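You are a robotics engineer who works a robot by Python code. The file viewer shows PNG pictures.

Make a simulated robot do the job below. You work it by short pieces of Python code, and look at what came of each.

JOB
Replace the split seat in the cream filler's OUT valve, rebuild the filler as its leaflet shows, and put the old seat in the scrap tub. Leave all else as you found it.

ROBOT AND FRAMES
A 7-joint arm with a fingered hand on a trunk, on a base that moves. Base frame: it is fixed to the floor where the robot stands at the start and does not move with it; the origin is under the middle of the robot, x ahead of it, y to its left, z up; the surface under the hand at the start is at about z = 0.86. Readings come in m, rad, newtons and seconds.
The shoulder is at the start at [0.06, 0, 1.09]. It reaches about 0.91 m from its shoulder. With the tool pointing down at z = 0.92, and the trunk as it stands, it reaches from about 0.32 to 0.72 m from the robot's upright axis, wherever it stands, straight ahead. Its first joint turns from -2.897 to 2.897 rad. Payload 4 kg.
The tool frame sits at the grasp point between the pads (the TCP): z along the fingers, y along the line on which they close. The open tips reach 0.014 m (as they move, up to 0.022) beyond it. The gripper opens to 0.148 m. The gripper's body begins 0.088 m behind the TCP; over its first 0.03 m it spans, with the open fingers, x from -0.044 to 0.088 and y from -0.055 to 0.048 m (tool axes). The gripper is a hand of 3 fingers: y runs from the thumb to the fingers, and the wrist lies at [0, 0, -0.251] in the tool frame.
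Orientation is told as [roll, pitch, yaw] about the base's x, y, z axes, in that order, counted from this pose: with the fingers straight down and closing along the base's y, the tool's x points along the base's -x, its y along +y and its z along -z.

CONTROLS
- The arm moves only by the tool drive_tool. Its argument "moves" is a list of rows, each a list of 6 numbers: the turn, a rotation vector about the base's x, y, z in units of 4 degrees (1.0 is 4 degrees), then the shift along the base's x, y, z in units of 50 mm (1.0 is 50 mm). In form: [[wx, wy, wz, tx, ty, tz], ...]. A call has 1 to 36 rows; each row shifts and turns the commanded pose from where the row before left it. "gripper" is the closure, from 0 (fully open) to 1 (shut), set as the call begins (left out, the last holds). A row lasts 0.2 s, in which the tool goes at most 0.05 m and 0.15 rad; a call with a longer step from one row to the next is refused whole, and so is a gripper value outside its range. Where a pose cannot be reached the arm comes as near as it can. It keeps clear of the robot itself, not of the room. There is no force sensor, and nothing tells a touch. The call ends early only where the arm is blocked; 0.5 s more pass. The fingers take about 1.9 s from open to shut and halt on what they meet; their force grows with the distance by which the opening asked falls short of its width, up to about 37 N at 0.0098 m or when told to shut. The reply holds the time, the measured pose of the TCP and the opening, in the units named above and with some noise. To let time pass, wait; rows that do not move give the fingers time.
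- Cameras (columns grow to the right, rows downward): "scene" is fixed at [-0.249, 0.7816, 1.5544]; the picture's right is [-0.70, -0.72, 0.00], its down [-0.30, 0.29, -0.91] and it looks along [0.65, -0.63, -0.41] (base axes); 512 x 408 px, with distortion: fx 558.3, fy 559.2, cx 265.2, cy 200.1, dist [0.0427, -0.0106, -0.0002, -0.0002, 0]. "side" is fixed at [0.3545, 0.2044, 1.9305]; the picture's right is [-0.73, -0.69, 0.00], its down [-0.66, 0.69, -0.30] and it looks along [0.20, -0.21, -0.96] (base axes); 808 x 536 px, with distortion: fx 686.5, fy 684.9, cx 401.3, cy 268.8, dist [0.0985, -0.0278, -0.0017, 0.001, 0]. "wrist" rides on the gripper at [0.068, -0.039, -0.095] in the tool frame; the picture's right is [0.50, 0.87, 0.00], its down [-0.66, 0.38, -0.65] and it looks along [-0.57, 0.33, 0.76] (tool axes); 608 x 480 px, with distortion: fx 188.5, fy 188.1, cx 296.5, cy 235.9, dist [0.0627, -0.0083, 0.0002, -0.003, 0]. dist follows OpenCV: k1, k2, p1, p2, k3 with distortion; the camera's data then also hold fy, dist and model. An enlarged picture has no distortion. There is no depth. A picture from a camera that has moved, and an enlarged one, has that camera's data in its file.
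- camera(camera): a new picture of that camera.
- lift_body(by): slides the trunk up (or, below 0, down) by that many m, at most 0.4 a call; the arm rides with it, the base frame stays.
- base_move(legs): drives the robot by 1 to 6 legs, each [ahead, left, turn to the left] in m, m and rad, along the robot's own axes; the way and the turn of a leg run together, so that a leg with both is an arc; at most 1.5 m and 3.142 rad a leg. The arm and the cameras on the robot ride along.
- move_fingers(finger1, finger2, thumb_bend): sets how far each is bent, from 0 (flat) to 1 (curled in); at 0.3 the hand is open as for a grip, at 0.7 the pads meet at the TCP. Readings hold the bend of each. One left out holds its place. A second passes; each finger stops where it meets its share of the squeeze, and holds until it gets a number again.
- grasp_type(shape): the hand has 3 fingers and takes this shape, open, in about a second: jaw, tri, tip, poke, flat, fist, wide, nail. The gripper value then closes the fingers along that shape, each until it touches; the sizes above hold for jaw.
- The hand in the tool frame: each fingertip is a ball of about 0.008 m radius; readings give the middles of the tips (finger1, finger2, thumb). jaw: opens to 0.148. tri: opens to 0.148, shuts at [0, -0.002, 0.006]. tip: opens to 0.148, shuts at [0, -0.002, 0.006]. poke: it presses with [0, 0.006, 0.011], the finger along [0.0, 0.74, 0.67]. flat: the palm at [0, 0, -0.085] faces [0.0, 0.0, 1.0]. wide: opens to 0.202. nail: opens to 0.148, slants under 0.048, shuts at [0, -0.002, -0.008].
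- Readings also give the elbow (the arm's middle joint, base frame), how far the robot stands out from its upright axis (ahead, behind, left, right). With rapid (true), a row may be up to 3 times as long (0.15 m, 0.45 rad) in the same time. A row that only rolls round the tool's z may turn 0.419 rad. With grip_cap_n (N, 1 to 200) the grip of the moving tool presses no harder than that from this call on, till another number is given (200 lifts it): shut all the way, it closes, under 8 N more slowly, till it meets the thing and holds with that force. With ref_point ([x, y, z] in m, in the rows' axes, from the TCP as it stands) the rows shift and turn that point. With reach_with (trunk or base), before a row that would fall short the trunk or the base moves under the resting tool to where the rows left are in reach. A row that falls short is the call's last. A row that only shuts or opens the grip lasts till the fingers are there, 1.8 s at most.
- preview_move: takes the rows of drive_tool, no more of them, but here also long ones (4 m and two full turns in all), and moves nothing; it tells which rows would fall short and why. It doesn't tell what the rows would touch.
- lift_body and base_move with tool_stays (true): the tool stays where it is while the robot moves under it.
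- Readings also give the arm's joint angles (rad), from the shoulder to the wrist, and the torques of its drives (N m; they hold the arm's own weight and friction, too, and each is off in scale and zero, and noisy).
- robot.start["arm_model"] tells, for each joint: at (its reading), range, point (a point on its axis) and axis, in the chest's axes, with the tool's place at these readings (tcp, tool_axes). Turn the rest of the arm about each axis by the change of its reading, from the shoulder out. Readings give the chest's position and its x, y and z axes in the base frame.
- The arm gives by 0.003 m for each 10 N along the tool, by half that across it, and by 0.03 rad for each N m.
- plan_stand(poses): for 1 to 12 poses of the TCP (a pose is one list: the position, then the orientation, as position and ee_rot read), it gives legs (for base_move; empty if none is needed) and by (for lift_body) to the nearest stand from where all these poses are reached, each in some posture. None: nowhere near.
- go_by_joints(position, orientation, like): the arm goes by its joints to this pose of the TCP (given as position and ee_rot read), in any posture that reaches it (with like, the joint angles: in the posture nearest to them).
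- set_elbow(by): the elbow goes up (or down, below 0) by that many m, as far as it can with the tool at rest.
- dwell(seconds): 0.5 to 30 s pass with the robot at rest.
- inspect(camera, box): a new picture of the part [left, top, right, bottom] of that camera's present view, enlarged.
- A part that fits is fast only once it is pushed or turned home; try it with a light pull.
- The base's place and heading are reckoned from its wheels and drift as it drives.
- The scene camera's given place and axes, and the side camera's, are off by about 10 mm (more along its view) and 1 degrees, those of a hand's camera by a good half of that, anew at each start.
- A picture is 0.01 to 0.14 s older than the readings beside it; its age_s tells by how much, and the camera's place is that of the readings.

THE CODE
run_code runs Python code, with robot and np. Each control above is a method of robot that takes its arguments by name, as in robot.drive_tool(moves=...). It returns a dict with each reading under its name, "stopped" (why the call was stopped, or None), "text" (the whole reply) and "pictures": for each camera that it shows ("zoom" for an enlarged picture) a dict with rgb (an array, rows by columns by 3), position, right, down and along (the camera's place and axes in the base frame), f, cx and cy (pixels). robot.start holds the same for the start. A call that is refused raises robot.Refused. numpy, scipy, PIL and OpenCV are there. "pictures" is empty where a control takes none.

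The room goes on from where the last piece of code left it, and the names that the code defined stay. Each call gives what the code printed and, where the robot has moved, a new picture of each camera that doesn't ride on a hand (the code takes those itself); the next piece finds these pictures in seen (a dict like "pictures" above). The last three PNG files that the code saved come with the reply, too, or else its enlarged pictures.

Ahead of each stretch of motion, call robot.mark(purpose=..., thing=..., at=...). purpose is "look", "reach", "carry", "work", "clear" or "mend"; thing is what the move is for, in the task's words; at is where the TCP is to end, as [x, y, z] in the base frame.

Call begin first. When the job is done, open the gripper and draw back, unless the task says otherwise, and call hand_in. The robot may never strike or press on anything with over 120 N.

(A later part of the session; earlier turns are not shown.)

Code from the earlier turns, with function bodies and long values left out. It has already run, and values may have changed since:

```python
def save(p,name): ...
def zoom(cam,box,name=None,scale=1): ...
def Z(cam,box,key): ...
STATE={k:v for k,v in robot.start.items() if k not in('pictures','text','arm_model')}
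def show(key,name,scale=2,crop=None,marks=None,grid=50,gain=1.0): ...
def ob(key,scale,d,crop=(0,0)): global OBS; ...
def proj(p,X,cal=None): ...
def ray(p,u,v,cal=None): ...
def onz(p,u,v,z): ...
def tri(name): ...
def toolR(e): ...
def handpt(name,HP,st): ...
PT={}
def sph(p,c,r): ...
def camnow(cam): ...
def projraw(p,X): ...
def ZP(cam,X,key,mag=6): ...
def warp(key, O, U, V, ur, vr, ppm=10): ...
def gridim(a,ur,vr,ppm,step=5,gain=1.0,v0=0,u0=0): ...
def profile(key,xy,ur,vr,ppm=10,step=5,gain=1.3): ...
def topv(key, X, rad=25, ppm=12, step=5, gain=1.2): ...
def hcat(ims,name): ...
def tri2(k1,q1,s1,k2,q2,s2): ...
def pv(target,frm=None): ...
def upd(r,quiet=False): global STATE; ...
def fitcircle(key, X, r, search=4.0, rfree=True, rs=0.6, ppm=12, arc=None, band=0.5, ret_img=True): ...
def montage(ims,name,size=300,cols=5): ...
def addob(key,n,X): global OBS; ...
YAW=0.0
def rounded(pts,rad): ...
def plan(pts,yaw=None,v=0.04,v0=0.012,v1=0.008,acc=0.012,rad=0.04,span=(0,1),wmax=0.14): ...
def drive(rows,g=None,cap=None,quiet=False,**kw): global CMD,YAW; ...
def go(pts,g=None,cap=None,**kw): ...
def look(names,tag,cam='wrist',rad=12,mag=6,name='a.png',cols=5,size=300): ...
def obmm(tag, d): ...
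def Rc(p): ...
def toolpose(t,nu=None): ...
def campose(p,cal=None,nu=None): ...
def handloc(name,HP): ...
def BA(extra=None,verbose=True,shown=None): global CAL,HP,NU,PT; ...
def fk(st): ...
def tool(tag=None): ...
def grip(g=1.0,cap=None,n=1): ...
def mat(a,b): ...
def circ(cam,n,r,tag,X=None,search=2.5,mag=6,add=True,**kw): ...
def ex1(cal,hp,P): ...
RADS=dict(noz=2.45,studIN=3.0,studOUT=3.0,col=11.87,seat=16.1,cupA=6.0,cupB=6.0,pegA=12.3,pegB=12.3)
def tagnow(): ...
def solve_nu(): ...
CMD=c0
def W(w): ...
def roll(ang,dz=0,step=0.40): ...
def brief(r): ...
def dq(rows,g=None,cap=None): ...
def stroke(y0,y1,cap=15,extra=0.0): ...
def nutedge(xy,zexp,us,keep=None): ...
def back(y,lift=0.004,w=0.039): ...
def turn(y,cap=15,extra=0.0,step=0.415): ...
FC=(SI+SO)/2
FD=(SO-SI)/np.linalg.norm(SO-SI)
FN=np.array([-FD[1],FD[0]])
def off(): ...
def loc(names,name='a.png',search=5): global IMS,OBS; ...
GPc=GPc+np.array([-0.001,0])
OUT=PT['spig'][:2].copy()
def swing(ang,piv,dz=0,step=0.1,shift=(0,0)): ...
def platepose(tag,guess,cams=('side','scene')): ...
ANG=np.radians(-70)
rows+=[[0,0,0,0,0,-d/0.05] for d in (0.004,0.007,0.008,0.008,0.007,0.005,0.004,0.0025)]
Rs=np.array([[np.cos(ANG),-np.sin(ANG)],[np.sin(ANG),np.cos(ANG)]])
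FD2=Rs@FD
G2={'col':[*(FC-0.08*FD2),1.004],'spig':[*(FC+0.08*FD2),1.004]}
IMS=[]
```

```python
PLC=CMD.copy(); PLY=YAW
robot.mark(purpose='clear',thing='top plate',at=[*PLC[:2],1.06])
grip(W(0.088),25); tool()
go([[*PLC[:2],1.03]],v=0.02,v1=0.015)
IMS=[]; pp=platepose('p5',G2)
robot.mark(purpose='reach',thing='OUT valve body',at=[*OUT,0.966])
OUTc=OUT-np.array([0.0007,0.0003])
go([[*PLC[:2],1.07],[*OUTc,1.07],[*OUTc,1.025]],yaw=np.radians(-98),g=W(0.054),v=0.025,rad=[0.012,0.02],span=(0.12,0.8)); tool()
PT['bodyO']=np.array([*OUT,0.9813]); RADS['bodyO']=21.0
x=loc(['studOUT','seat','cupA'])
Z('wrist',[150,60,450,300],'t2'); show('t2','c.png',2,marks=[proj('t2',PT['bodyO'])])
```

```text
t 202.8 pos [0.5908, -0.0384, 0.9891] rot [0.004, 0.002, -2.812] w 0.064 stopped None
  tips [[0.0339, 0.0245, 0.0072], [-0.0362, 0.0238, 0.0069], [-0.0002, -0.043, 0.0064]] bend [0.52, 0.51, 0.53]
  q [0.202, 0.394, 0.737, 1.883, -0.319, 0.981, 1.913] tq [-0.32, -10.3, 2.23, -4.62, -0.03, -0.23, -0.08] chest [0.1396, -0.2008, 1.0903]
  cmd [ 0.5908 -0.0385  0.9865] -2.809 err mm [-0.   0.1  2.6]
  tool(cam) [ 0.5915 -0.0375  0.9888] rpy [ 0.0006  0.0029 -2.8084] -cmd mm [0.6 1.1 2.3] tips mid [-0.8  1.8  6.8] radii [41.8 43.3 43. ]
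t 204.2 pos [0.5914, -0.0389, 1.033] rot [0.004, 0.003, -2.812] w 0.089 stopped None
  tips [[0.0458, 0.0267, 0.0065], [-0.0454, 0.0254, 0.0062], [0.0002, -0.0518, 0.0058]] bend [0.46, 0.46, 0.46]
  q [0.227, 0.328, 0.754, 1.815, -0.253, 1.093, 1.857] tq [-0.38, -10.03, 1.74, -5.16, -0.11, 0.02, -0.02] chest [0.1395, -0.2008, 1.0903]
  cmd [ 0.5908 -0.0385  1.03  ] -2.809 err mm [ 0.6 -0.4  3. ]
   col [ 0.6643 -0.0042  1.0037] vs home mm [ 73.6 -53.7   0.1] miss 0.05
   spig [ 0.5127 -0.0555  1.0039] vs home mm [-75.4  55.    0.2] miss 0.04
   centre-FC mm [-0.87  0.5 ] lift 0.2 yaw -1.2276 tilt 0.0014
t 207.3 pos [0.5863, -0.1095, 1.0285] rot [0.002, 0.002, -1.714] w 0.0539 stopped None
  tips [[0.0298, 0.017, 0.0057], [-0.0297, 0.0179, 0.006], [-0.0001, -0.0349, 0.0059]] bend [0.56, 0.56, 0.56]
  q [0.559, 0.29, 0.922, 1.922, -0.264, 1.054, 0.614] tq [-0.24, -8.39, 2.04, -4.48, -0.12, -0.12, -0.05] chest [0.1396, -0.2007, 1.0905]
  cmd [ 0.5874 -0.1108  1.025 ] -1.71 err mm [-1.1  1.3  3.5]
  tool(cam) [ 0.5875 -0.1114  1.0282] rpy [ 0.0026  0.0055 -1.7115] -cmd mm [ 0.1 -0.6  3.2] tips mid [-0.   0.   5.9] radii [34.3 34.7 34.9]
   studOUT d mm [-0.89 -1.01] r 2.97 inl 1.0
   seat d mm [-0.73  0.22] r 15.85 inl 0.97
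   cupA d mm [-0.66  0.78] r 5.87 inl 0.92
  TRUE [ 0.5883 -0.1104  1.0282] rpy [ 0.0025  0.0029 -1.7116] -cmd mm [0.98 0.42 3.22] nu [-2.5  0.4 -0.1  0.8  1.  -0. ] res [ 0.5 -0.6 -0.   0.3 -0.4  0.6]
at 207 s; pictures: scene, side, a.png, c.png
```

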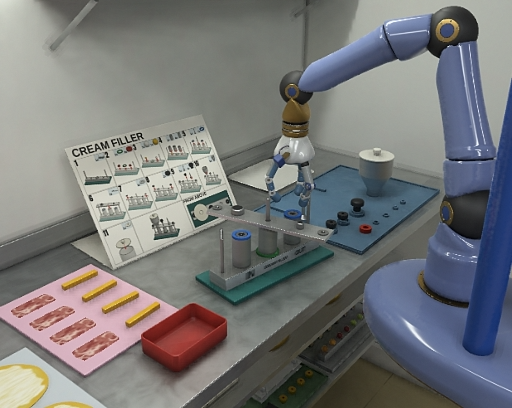

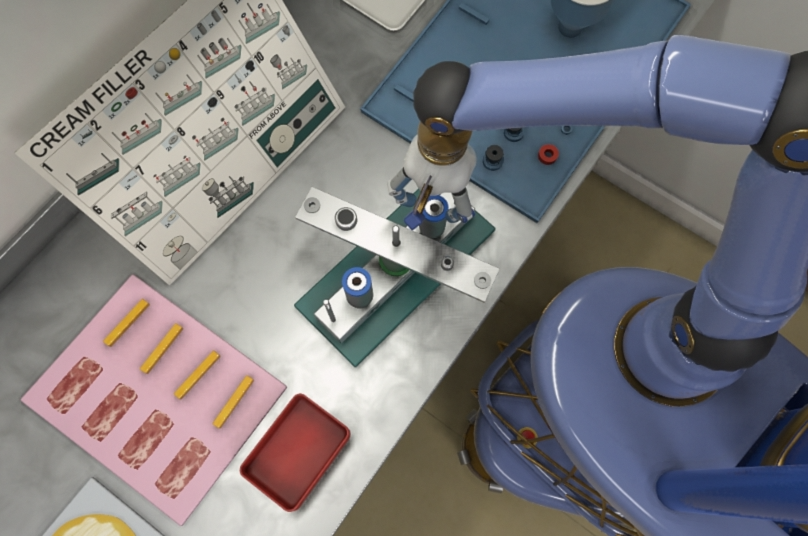

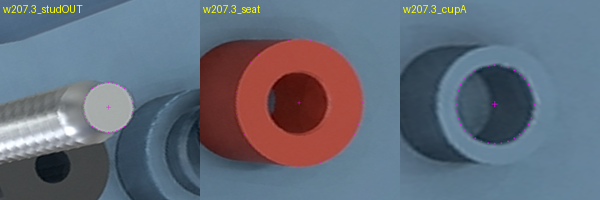

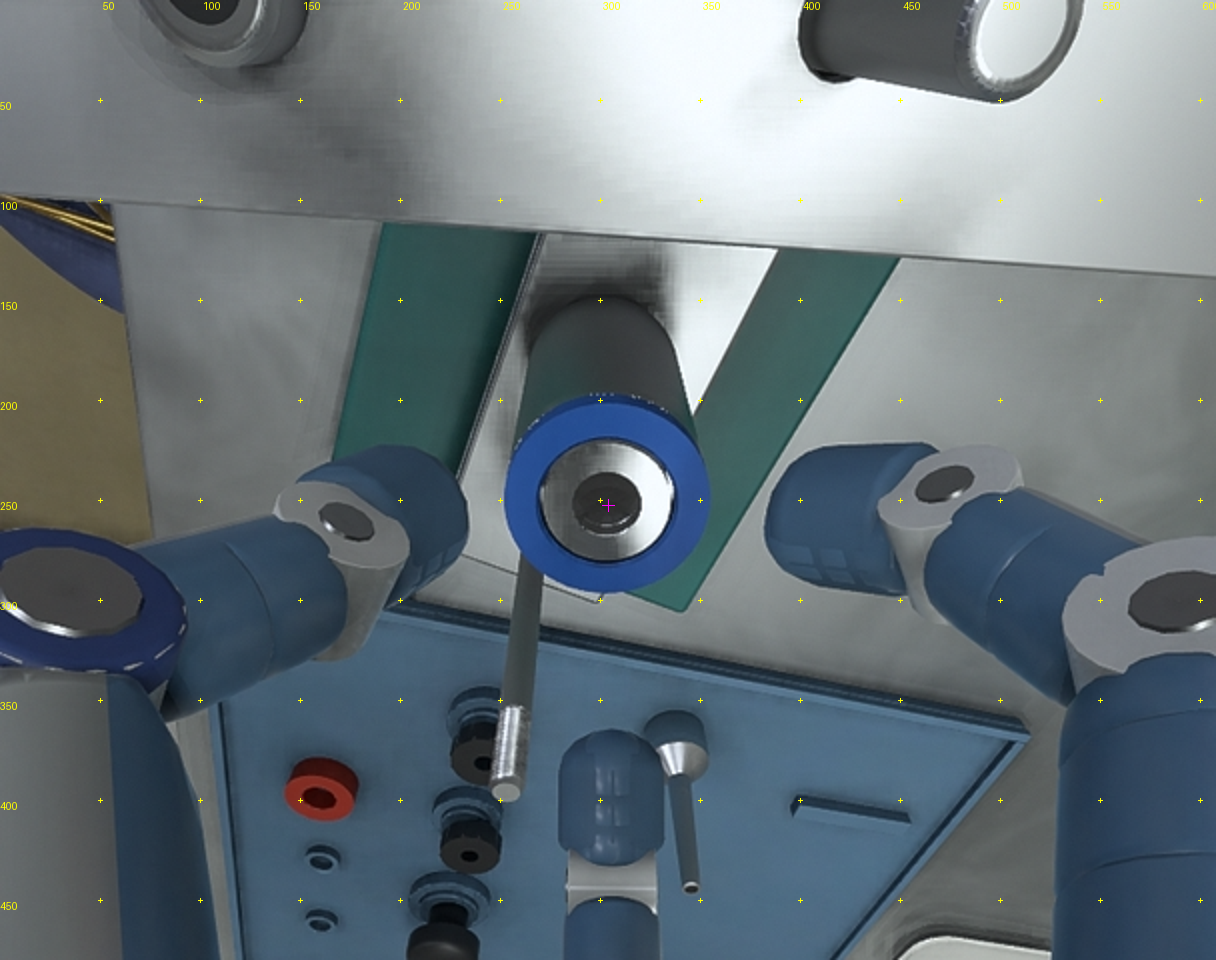

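```python
OUTc=OUT-np.array([0.0009,0.0003])
robot.mark(purpose='reach',thing='OUT valve body',at=[*OUT,0.966])
go([[*OUTc,0.963]],v=0.02,v0=0.01,v1=0.006); tool()
grip(1.0,20,n=2); tool()
robot.mark(purpose='work',thing='OUT valve body (lift off)',at=[*OUT,1.016])
go([[*OUTc,1.013]],v=0.01,v0=0.003,v1=0.008,acc=0.002); tool()
ZP('scene',[*OUT,0.96],'t1',5); hcat([profile('t1',OUT,(-45,45),(890,1045),6)],'a.png')
Z('wrist',[200,40,410,260],'t2'); show('t2','c.png',1.6)
```

```text
t 208.7 pos [0.586, -0.111, 0.9659] rot [0.002, 0.002, -1.714] w 0.0539 stopped None
  tips [[0.0298, 0.017, 0.0057], [-0.0297, 0.0179, 0.006], [-0.0001, -0.0349, 0.0059]] bend [0.56, 0.56, 0.56]
  q [0.499, 0.405, 0.874, 2.012, -0.394, 0.897, 0.726] tq [0.01, -10.51, 2.36, -3.98, -0.03, -0.13, -0.06] chest [0.1397, -0.2007, 1.0904]
  cmd [ 0.5872 -0.1108  0.963 ] -1.71 err mm [-1.2 -0.2  2.9]
  tool(cam) [ 0.5884 -0.1104  0.966 ] rpy [ 0.0014  0.0038 -1.7125] -cmd mm [1.2 0.5 3. ] tips mid [-0.   0.   5.9] radii [34.3 34.7 34.9]
t 210.2 pos [0.5859, -0.1113, 0.9656] rot [0.002, 0.002, -1.714] w 0.0367 stopped None
  tips [[0.0218, 0.0126, 0.0053], [-0.0231, 0.0138, 0.0048], [-0.0001, -0.0254, 0.0045]] bend [0.61, 0.61, 0.6]
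  q [0.499, 0.405, 0.873, 2.014, -0.396, 0.895, 0.726] tq [-0.16, -10.62, 2.75, -4.7, -0.03, -0.18, -0.05] chest [0.1397, -0.2008, 1.0904]
  cmd [ 0.5872 -0.1108  0.963 ] -1.71 err mm [-1.3 -0.5  2.6]
  tool(cam) [ 0.5884 -0.1106  0.9656] rpy [ 0.0021  0.0036 -1.7123] -cmd mm [1.2 0.2 2.6] tips mid [-0.5  0.3  4.9] radii [25.2 26.9 25.4]
t 212.0 pos [0.5879, -0.1104, 1.0149] rot [0.004, 0.002, -1.714] w 0.0367 stopped None
  tips [[0.0218, 0.0126, 0.0053], [-0.0219, 0.0137, 0.0051], [-0.0001, -0.0254, 0.0045]] bend [0.61, 0.61, 0.6]
  q [0.555, 0.311, 0.922, 1.944, -0.288, 1.021, 0.635] tq [-0.44, -9.47, 2.13, -5.97, -0.13, 0.0, -0.05] chest [0.1397, -0.2007, 1.0904]
  cmd [ 0.5872 -0.1108  1.013 ] -1.71 err mm [0.7 0.4 1.9]
  tool(cam) [ 0.5885 -0.1111  1.0149] rpy [ 0.0027  0.004  -1.7117] -cmd mm [ 1.3 -0.2  1.9] tips mid [-0.1  0.3  5. ] radii [25.2 25.8 25.4]
at 212 s; pictures: scene, side, a.png, c.png
```

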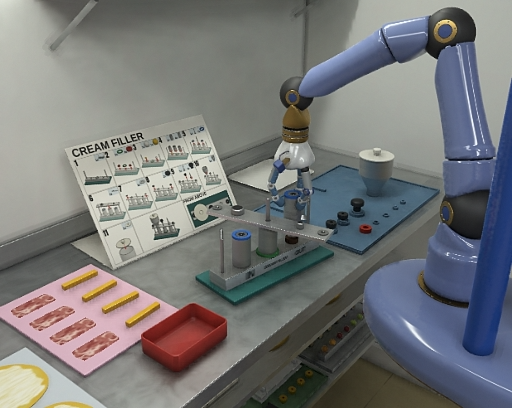

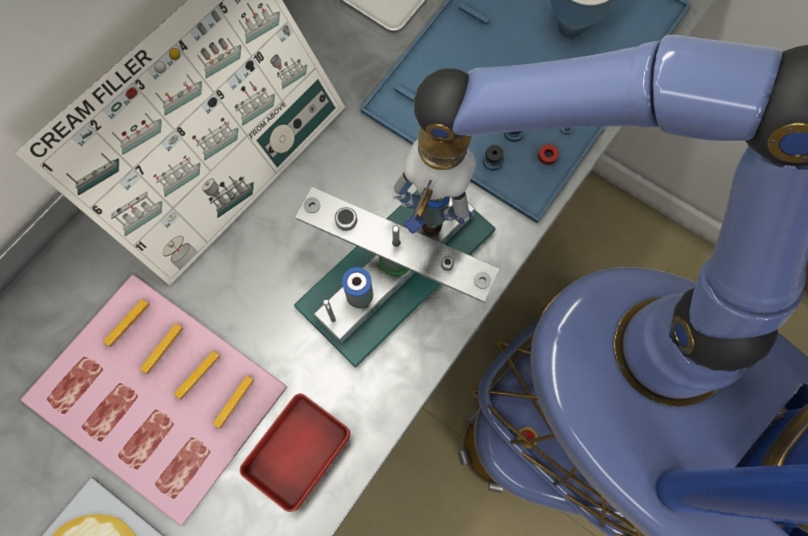

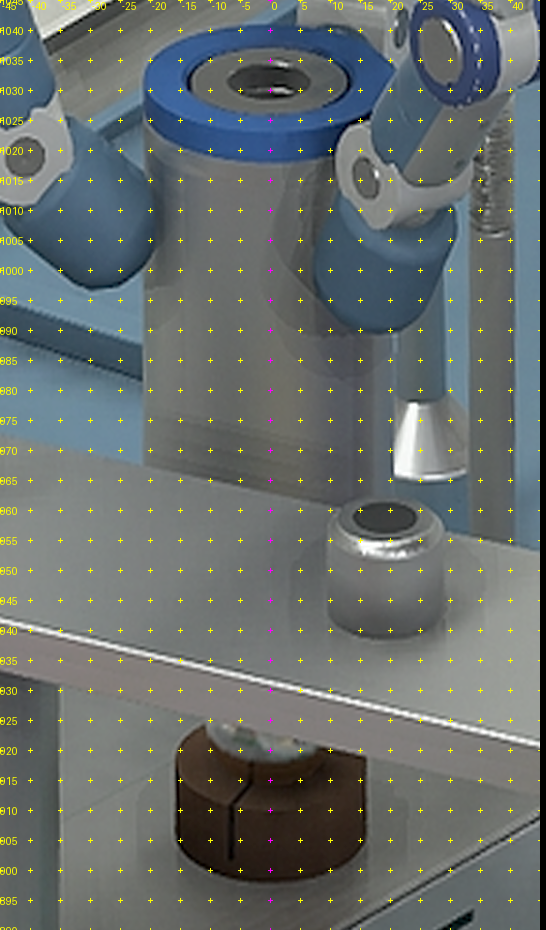

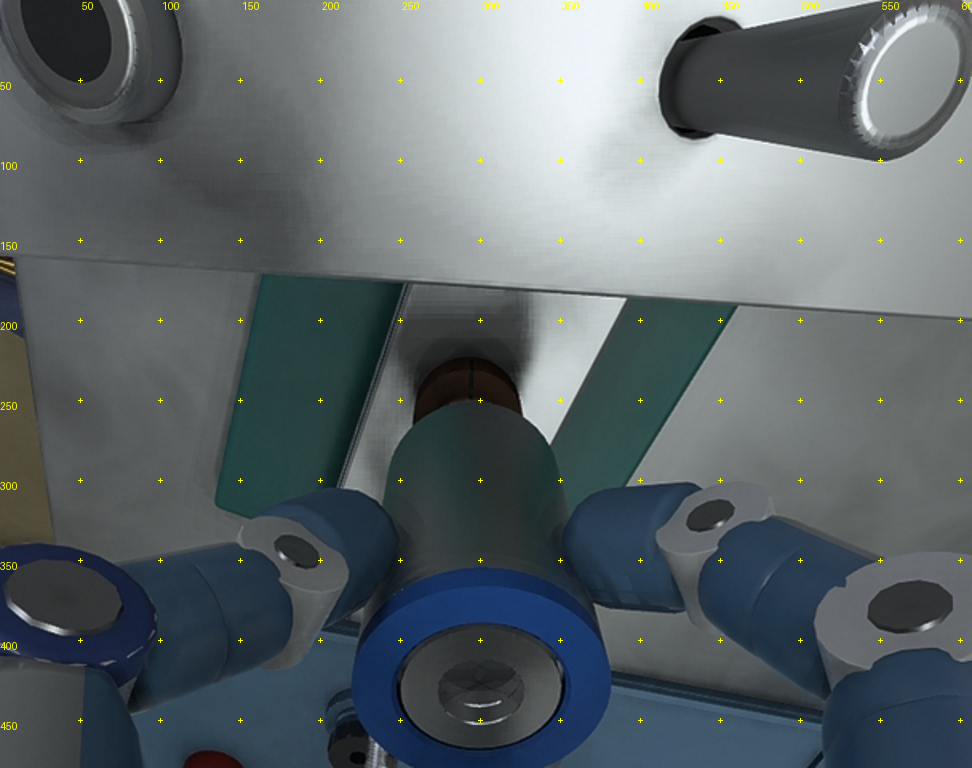

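```python
PBD=mat(0.21,0.135); print(PBD)
robot.mark(purpose='carry',thing='OUT valve body',at=[*PBD,0.9275])
go([[*OUTc,1.04],[0.66,-0.16,1.05],[0.705,-0.30,1.04],[*PBD,1.0],[*PBD,0.9245]],yaw=np.radians(22),v=0.03,v1=0.004,acc=0.007,rad=[0.012,0.05,0.04,0.025],span=(0.06,0.85)); tool()
ZP('scene',[*PBD,0.91],'t1',6); a=profile('t1',PBD,(-45,45),(855,960),7)
ZP('side',[*OUT,0.925],'t2',6); show('t2','b.png',3,crop=(280,170,530,370))
hcat([a],'a.png')
```

```text
[ 0.7024 -0.3475]
t 216.6 pos [0.7017, -0.3477, 0.9257] rot [-0.002, 0.0, 0.381] w 0.036 stopped None
  tips [[0.0214, 0.0115, 0.0053], [-0.0219, 0.0137, 0.0051], [-0.0001, -0.0241, 0.0068]] bend [0.61, 0.61, 0.6]
  q [0.937, 0.965, 1.098, 1.517, -0.894, 1.22, -1.651] tq [-0.12, -15.99, 5.83, -3.76, -0.29, -0.16, -0.05] chest [0.1416, -0.1999, 1.0894]
  cmd [ 0.7024 -0.3475  0.9245] 0.384 err mm [-0.7 -0.2  1.2]
  tool(cam) [ 0.7032 -0.3471  0.9269] rpy [-0.0009 -0.      0.3837] -cmd mm [0.8 0.5 2.4] tips mid [-0.2  0.4  5.7] radii [24.3 25.8 24.1]
at 217 s; pictures: scene, side, b.png, a.png
```

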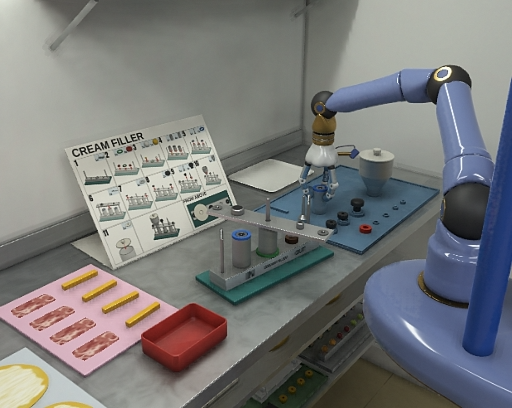

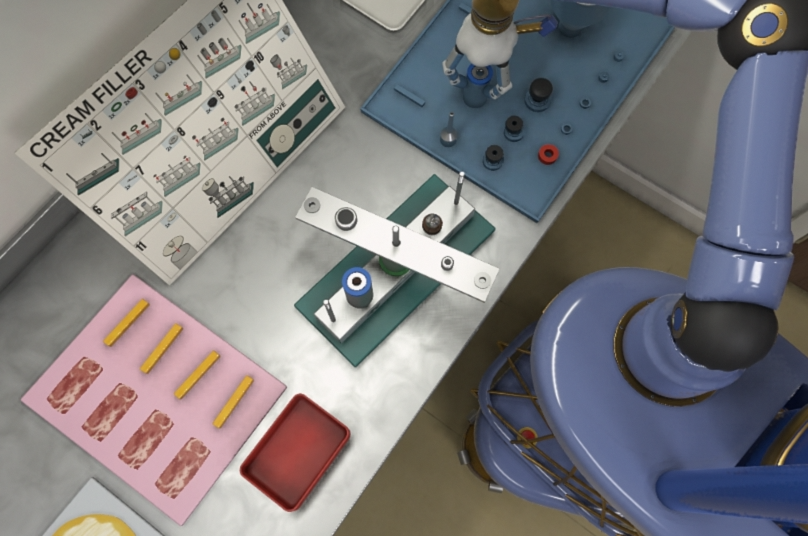

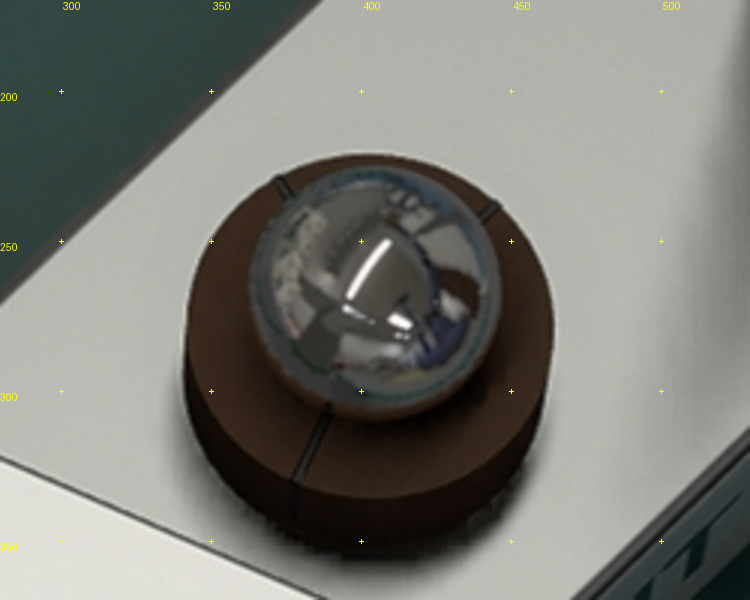

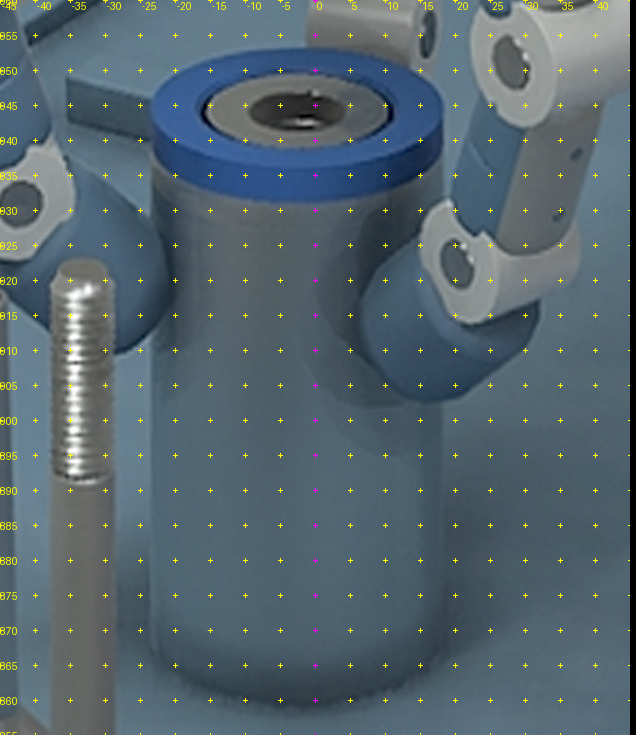

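```python
robot.mark(purpose='clear',thing='OUT valve body',at=[*PBD,0.99])
grip(W(0.054),n=2); tool()
robot.mark(purpose='reach',thing='valve ball',at=[*OUT,0.9335])
go([[*PBD,1.0],[0.66,-0.22,1.05],[*OUTc,1.06],[*OUTc,0.965]],v=0.035,rad=[0.025,0.05,0.022]); tool()
```

```text
t 218.0 pos [0.7017, -0.3478, 0.9255] rot [-0.002, 0.0, 0.381] w 0.0533 stopped None
  tips [[0.0297, 0.0161, 0.0058], [-0.0293, 0.018, 0.0059], [0.0002, -0.035, 0.0063]] bend [0.56, 0.55, 0.56]
  q [0.937, 0.965, 1.098, 1.515, -0.894, 1.218, -1.651] tq [0.32, -16.24, 6.01, -2.99, -0.11, -0.04, -0.02] chest [0.1414, -0.2, 1.0894]
  cmd [ 0.7024 -0.3475  0.9245] 0.384 err mm [-0.7 -0.3  1. ]
  tool(cam) [ 0.7032 -0.3472  0.9266] rpy [-0.0015  0.      0.3829] -cmd mm [0.8 0.4 2.1] tips mid [ 0.2 -0.3  6. ] radii [33.8 34.4 35. ]
t 221.4 pos [0.587, -0.1099, 0.9672] rot [-0.002, 0.002, 0.38] w 0.0533 stopped None
  tips [[0.0297, 0.0161, 0.0058], [-0.0293, 0.018, 0.0059], [0.0002, -0.035, 0.0063]] bend [0.56, 0.55, 0.56]
  q [0.745, 0.627, 1.264, 2.007, -0.703, 1.044, -1.098] tq [0.46, -10.64, 4.63, -3.47, -0.07, -0.1, -0.07] chest [0.1412, -0.2016, 1.09]
  cmd [ 0.5872 -0.1108  0.965 ] 0.384 err mm [-0.2  0.9  2.2]
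  tool(cam) [ 0.5871 -0.1095  0.9663] rpy [-0.0013  0.0012  0.3857] -cmd mm [-0.1  1.3  1.3] tips mid [ 0.2 -0.3  6. ] radii [33.8 34.4 35. ]
at 221 s; pictures: scene, side
```

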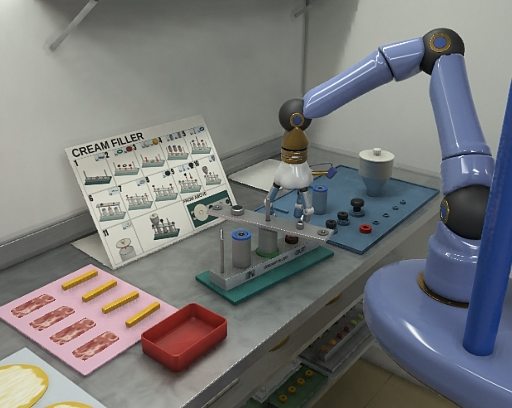

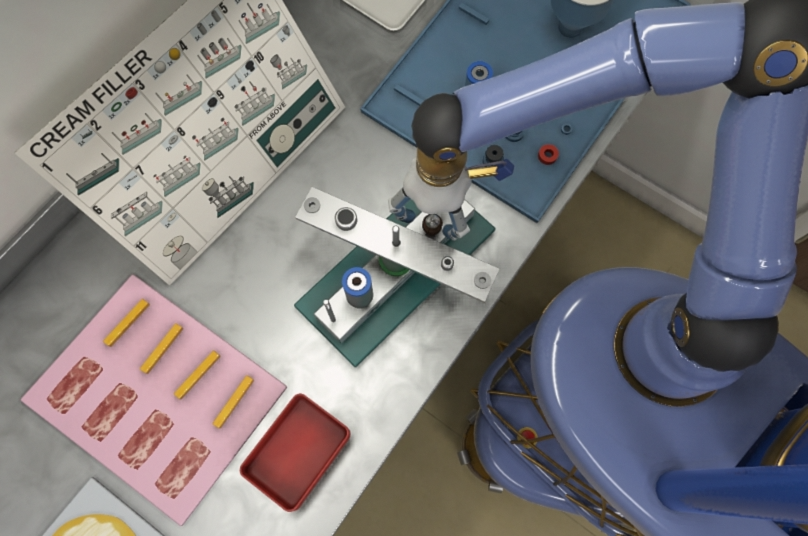

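```python
PT['oseat']=np.array([*OUT,0.9182]); RADS['oseat']=16.0
IMS=[]; circ('side','oseat',16.0,'sd9',rs=0.3,search=2); im0=IMS[0]
PT['rod']=np.array([*FC,1.0435])
x=loc(['studOUT','oseat'],name=None,search=3); IMS.append(im0); montage(IMS,'a.png',300)
Z('wrist',[150,60,450,300],'t2'); show('t2','c.png',2,marks=[sph('t2',[*OUT,0.926],0.011)])
ZP('side',[*OUT,0.925],'t3',6); show('t3','b.png',3,crop=(280,170,530,370),marks=[sph('t3',[*OUT,0.926],0.011)])
```

```text
sd9oseat [ 0.5881 -0.1105  0.9182] d mm [0. 0.] r 15.94 inl 0.86
   studOUT d mm [-2.2   0.59] r 2.88 inl 0.87
   oseat d mm [-1.5   0.31] r 15.81 inl 0.78
  TRUE [ 0.5883 -0.1103  0.9674] rpy [-0.0014  0.0015  0.3859] -cmd mm [1.15 0.59 2.36] nu [-0.2  0.3  0.2  1.2 -0.7  1.1] res [-0.2  0.3  0.1 -0.2]
at 221 s; pictures: a.png, c.png, b.png
```

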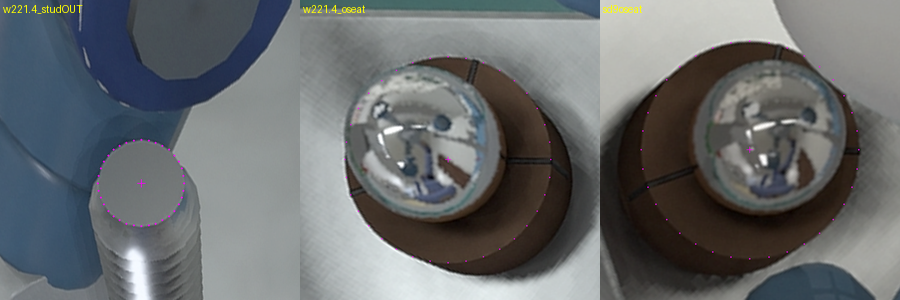

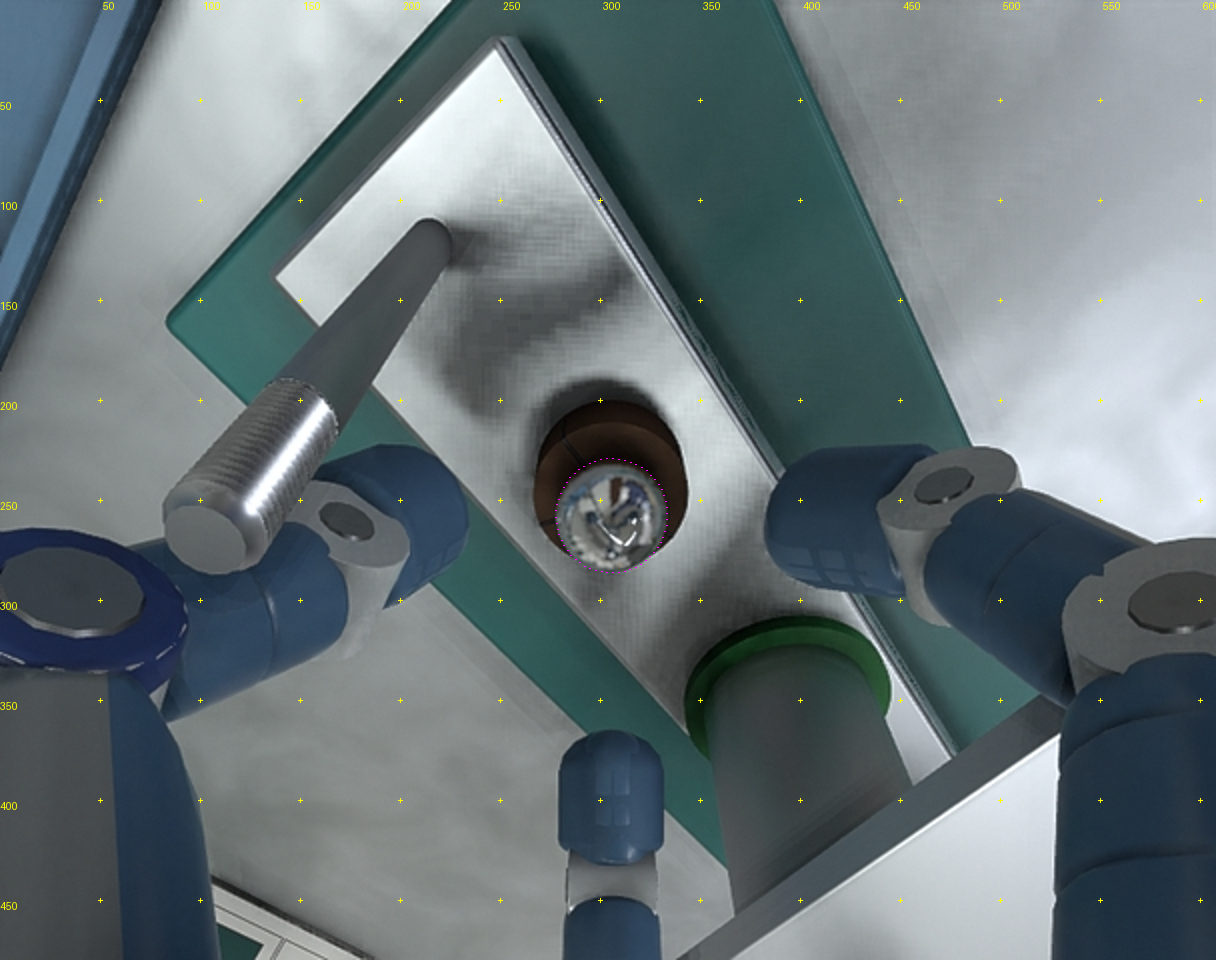

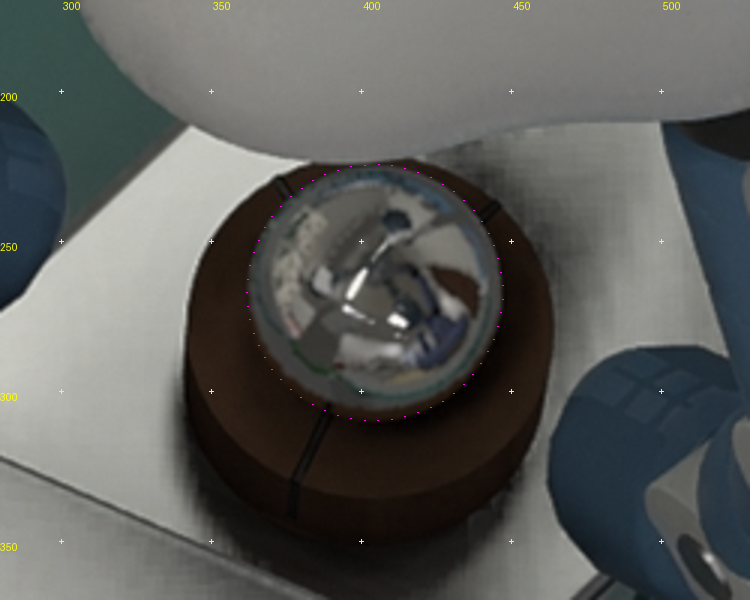

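```python
OUTc=OUT-np.array([0.0011,0.0005])
robot.mark(purpose='reach',thing='valve ball',at=[*OUT,0.933])
go([[*OUTc,0.9307]],v=0.012,v0=0.008,v1=0.004,acc=0.004,g=W(0.036)); tool()
grip(1.0,10,n=3); tool()
ZP('side',[*OUT,0.925],'t3',6); 
Z('wrist',[240,160,370,265],'t2'); show('t2','b.png',1.5)
ZP('scene',[*OUT,0.925],'t1',6); a=profile('t1',OUT,(-45,45),(895,945),8)
robot.mark(purpose='carry',thing='valve ball',at=[*OUT,0.95])
go([[*OUTc,0.945]],v=0.006,v0=0.003,v1=0.006,acc=0.002); tool()
Z('wrist',[240,130,370,265],'t4'); show('t4','c.png',1.5)
ZP('scene',[*OUT,0.925],'t1',6); b=profile('t1',OUT,(-45,45),(895,945),8); hcat([a,b],'a.png')
```

```text
t 222.7 pos [0.5877, -0.1114, 0.9318] rot [-0.002, 0.0, 0.381] w 0.036 stopped None
  tips [[0.022, 0.0126, 0.0061], [-0.0217, 0.0117, 0.0064], [0.0006, -0.0253, 0.0056]] bend [0.61, 0.61, 0.6]
  q [0.689, 0.668, 1.18, 2.042, -0.771, 0.967, -1.054] tq [0.36, -11.41, 4.57, -3.02, -0.09, -0.07, -0.07] chest [0.1412, -0.2016, 1.09]
  cmd [ 0.587  -0.111   0.9307] 0.384 err mm [ 0.7 -0.4  1.1]
  tool(cam) [ 0.5896 -0.1105  0.9318] rpy [-0.002   0.0016  0.3821] -cmd mm [2.6 0.6 1.1] tips mid [ 0.3 -0.3  6. ] radii [25.4 24.7 25.3]
t 224.2 pos [0.5875, -0.1115, 0.9319] rot [-0.002, 0.0, 0.381] w 0.019 stopped None
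  tips [[0.0154, 0.0087, 0.0046], [-0.0144, 0.0078, 0.005], [-0.0005, -0.015, 0.0044]] bend [0.65, 0.66, 0.65]
  q [0.691, 0.668, 1.18, 2.042, -0.773, 0.967, -1.054] tq [-0.14, -10.66, 4.56, -3.4, -0.04, -0.04, -0.07] chest [0.1411, -0.2016, 1.09]
  cmd [ 0.587  -0.111   0.9307] 0.384 err mm [ 0.5 -0.5  1.2]
  tool(cam) [ 0.5894 -0.1105  0.9319] rpy [-0.0024  0.0014  0.3822] -cmd mm [2.5 0.5 1.2] tips mid [0.2 0.5 4.7] radii [17.7 16.4 15. ]
t 225.3 pos [0.5853, -0.1094, 0.9467] rot [-0.002, -0.002, 0.381] w 0.0189 stopped None
  tips [[0.0154, 0.0087, 0.0046], [-0.0144, 0.0078, 0.005], [-0.0005, -0.015, 0.0044]] bend [0.65, 0.66, 0.65]
  q [0.714, 0.644, 1.215, 2.032, -0.738, 0.995, -1.075] tq [0.08, -10.07, 4.18, -3.9, -0.12, 0.06, -0.07] chest [0.141, -0.2015, 1.09]
  cmd [ 0.587 -0.111  0.945] 0.384 err mm [-1.7  1.6  1.7]
  tool(cam) [ 0.588  -0.1097  0.9497] rpy [-0.0007 -0.0014  0.3825] -cmd mm [1.  1.4 4.7] tips mid [0.2 0.5 4.7] radii [17.7 16.4 15. ]
at 225 s; pictures: scene, side, b.png, c.png, a.png
```

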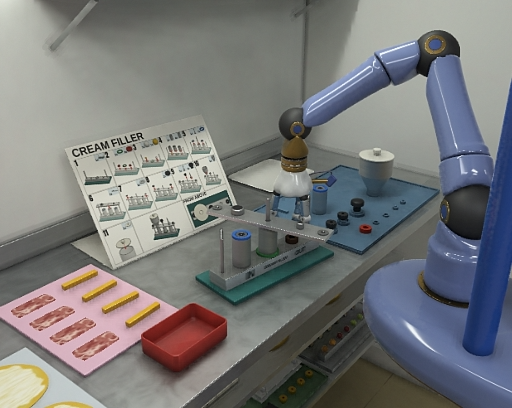

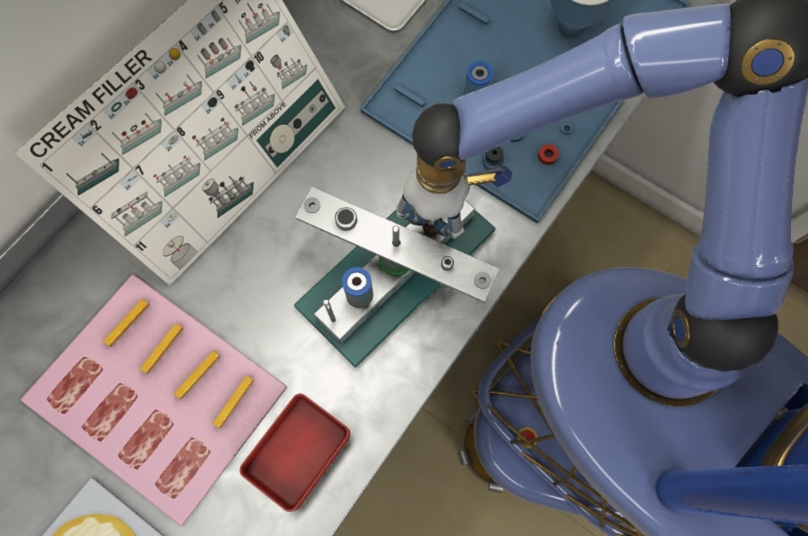

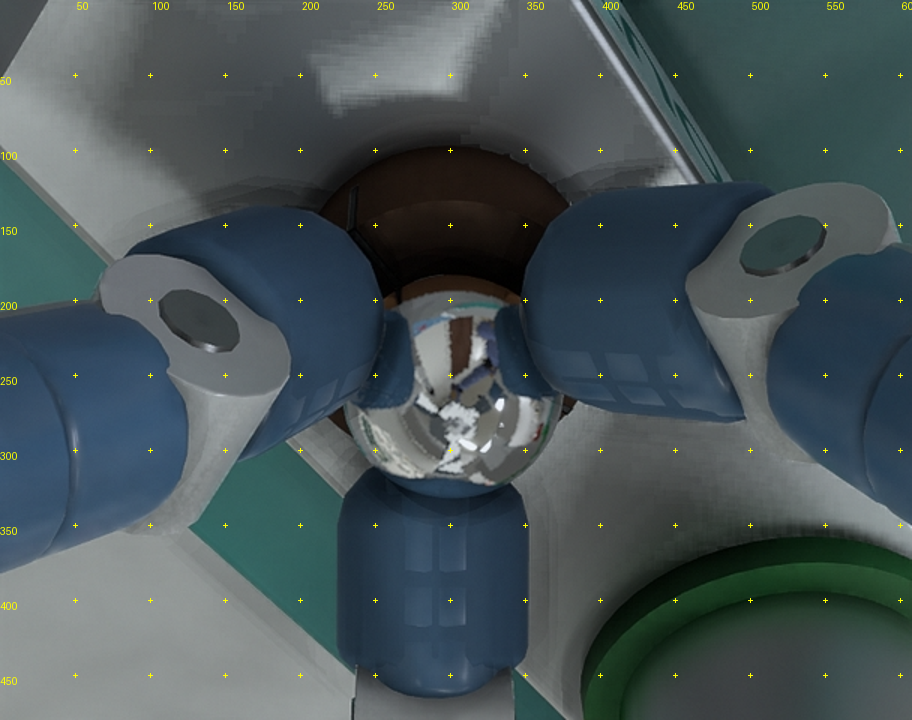

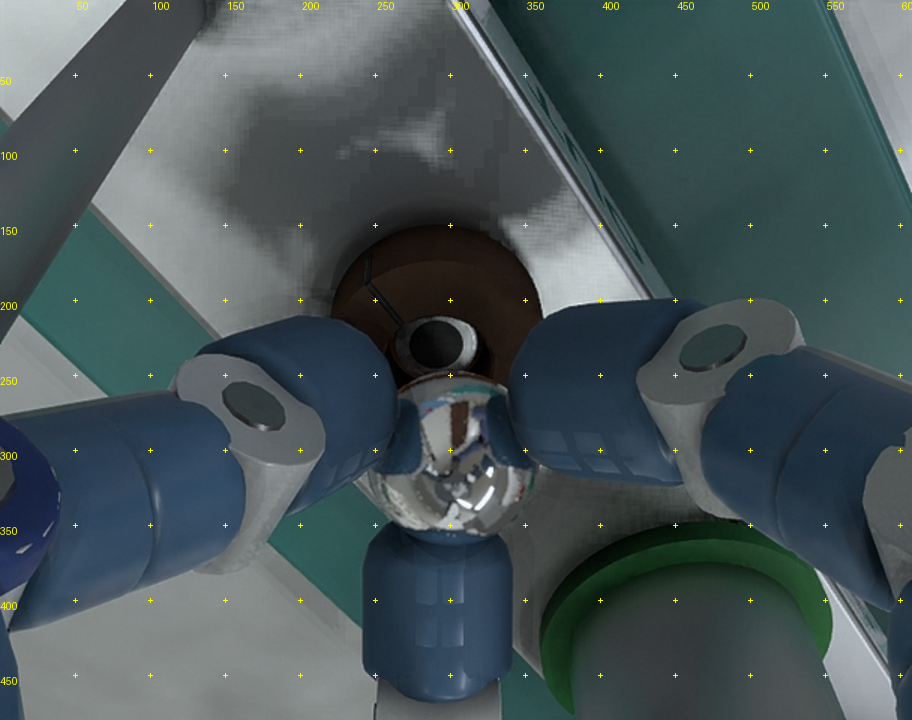

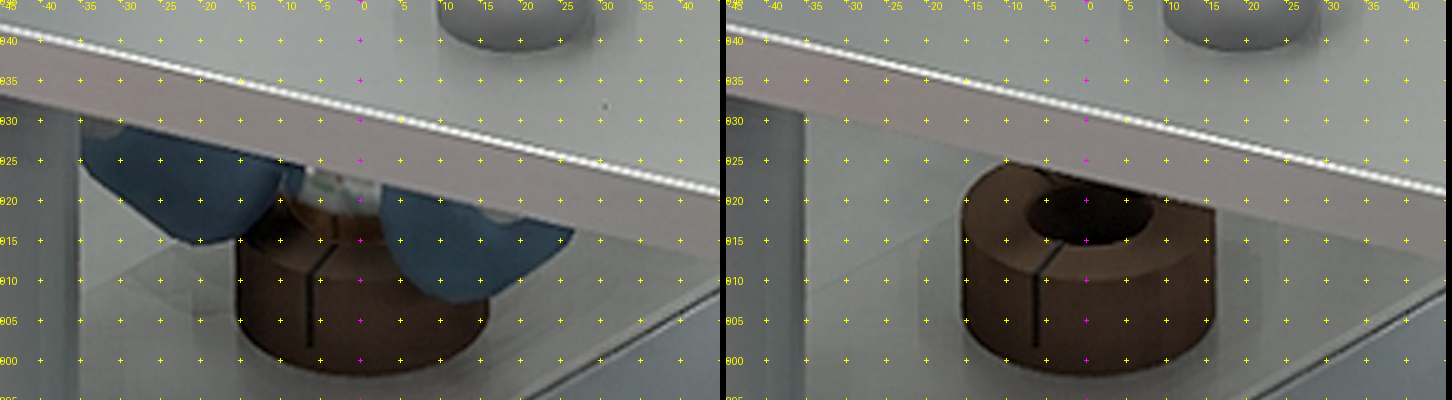

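```python
CUP=PT['cupA'][:2].copy(); CUPc=CUP-np.array([0.001,0.0003])
robot.mark(purpose='carry',thing='valve ball',at=[*CUP,0.8886])
go([[*OUTc,1.055],[0.56,-0.25,1.045],[*CUPc,0.96],[*CUPc,0.905]],v=0.03,v0=0.008,v1=0.006,acc=0.006,rad=[0.022,0.06,0.03]); tool()
x=loc(['cupA','cupB','seat'],search=3)
Z('wrist',[240,130,370,265],'t4'); show('t4','c.png',1.5)
```

```text
t 229.6 pos [0.5515, -0.4082, 0.9058] rot [0.0, 0.0, 0.381] w 0.0182 stopped None
  tips [[0.0154, 0.0087, 0.0046], [-0.0144, 0.0078, 0.005], [0.0002, -0.0149, 0.0054]] bend [0.65, 0.66, 0.66]
  q [1.459, 0.843, 1.239, 2.026, -0.963, 1.033, -1.686] tq [0.76, -12.5, 5.99, -2.57, -0.1, -0.11, -0.03] chest [0.1412, -0.2017, 1.0901]
  cmd [ 0.5501 -0.4071  0.905 ] 0.384 err mm [ 1.4 -1.1  0.8]
  tool(cam) [ 0.5517 -0.4072  0.9073] rpy [-0.0001 -0.0008  0.3838] -cmd mm [ 1.6 -0.   2.3] tips mid [0.4 0.5 5. ] radii [17.7 16.4 14.9]
   cupA d mm [-1.57 -0.09] r 5.96 inl 0.83
   cupB d mm [-1.71  0.66] r 5.95 inl 0.99
   seat d mm [-1.48 -0.93] r 15.76 inl 0.84
  TRUE [ 0.5528 -0.4078  0.9088] rpy [-0.0001 -0.0008  0.3839] -cmd mm [ 2.65 -0.7   3.83] nu [-0.  -0.1  0.1  1.1 -0.6  1.6] res [ 0.1  0.1 -0.3 -0.1  0.1  0.2]
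at 230 s; pictures: scene, side, a.png, c.png
```

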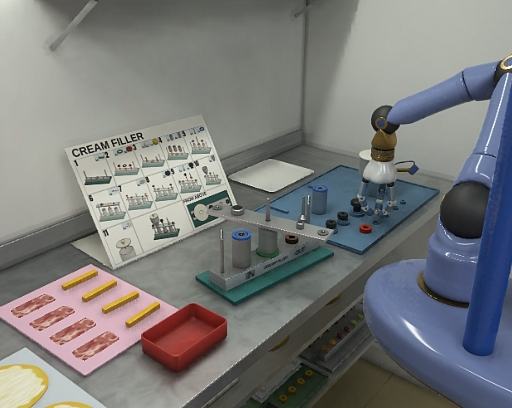

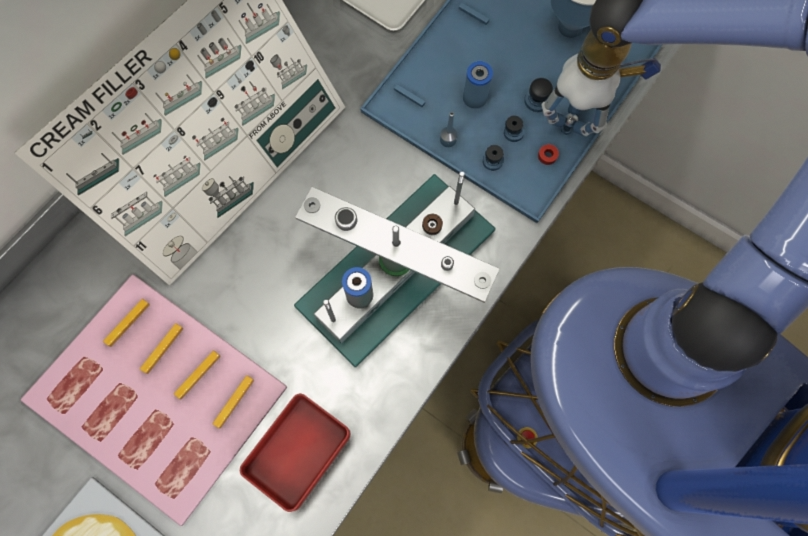

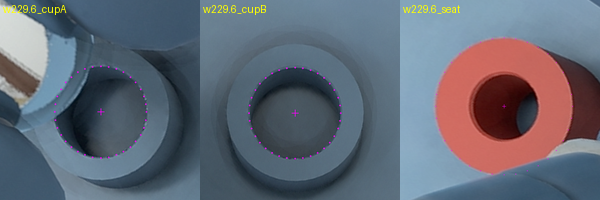

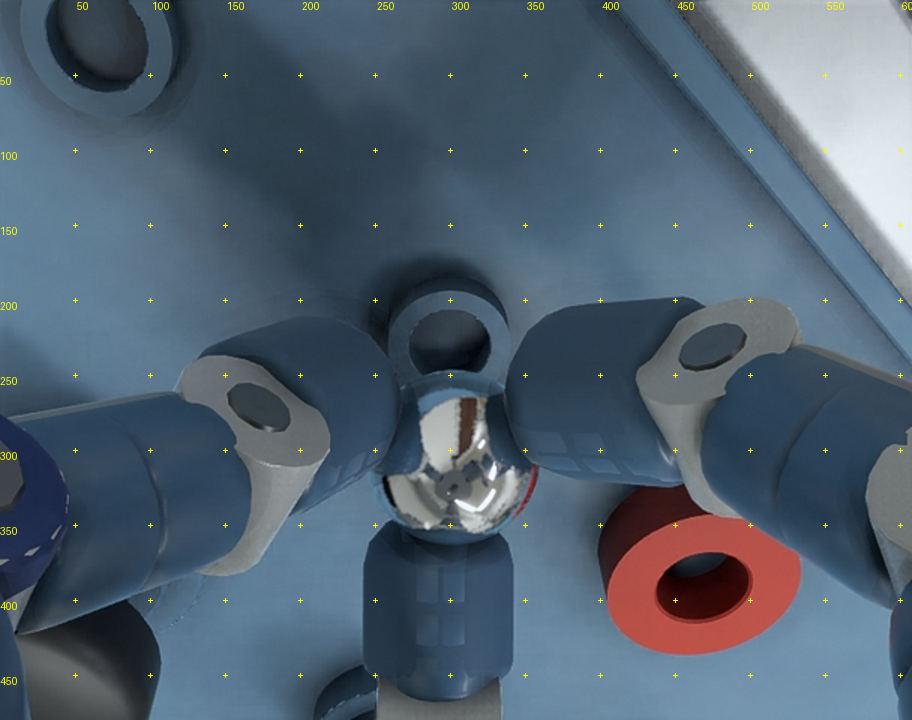

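```python
R,x=toolpose(STATE['time_s']); Bc=onz('t4',455/1.5,458/1.5,x[2]-0.006); print(Bc,Bc-x)
show('t4','c.png',1.5,marks=[sph('t4',Bc,0.011)])
d=np.array([*CUP,0.8826])-Bc; print(d)
T=CMD+d
go([[*T[:2],T[2]+0.008],T],v=0.007,v0=0.005,v1=0.003,acc=0.002,rad=0.003); tool()
ZP('scene',[*CUP,0.88],'t1',6); a=profile('t1',CUP,(-35,35),(860,910),8)
Z('wrist',[240,160,370,265],'t2'); show('t2','b.png',1.2)
hcat([a],'a.png')
```

```text
[ 0.5507 -0.4074  0.9028] [-0.0021  0.0004 -0.006 ]
[ 0.0004  0.0006 -0.0202]
t 231.0 pos [0.5513, -0.4066, 0.8884] rot [-0.002, 0.0, 0.381] w 0.0182 stopped None
  tips [[0.0166, 0.0082, 0.0051], [-0.0144, 0.0078, 0.005], [0.0002, -0.0149, 0.0054]] bend [0.65, 0.66, 0.66]
  q [1.436, 0.88, 1.208, 2.037, -1.018, 1.009, -1.649] tq [-0.45, -10.71, 5.2, -1.09, 0.2, -0.45, -0.06] chest [0.1407, -0.2018, 1.0903]
  cmd [ 0.5506 -0.4065  0.8848] 0.384 err mm [ 0.7 -0.1  3.6]
  tool(cam) [ 0.5524 -0.406   0.8897] rpy [-0.002  -0.0008  0.3833] -cmd mm [1.8 0.4 4.9] tips mid [0.8 0.4 5.2] radii [18.5 16.4 14.9]
at 231 s; pictures: scene, side, c.png, b.png, a.png
```

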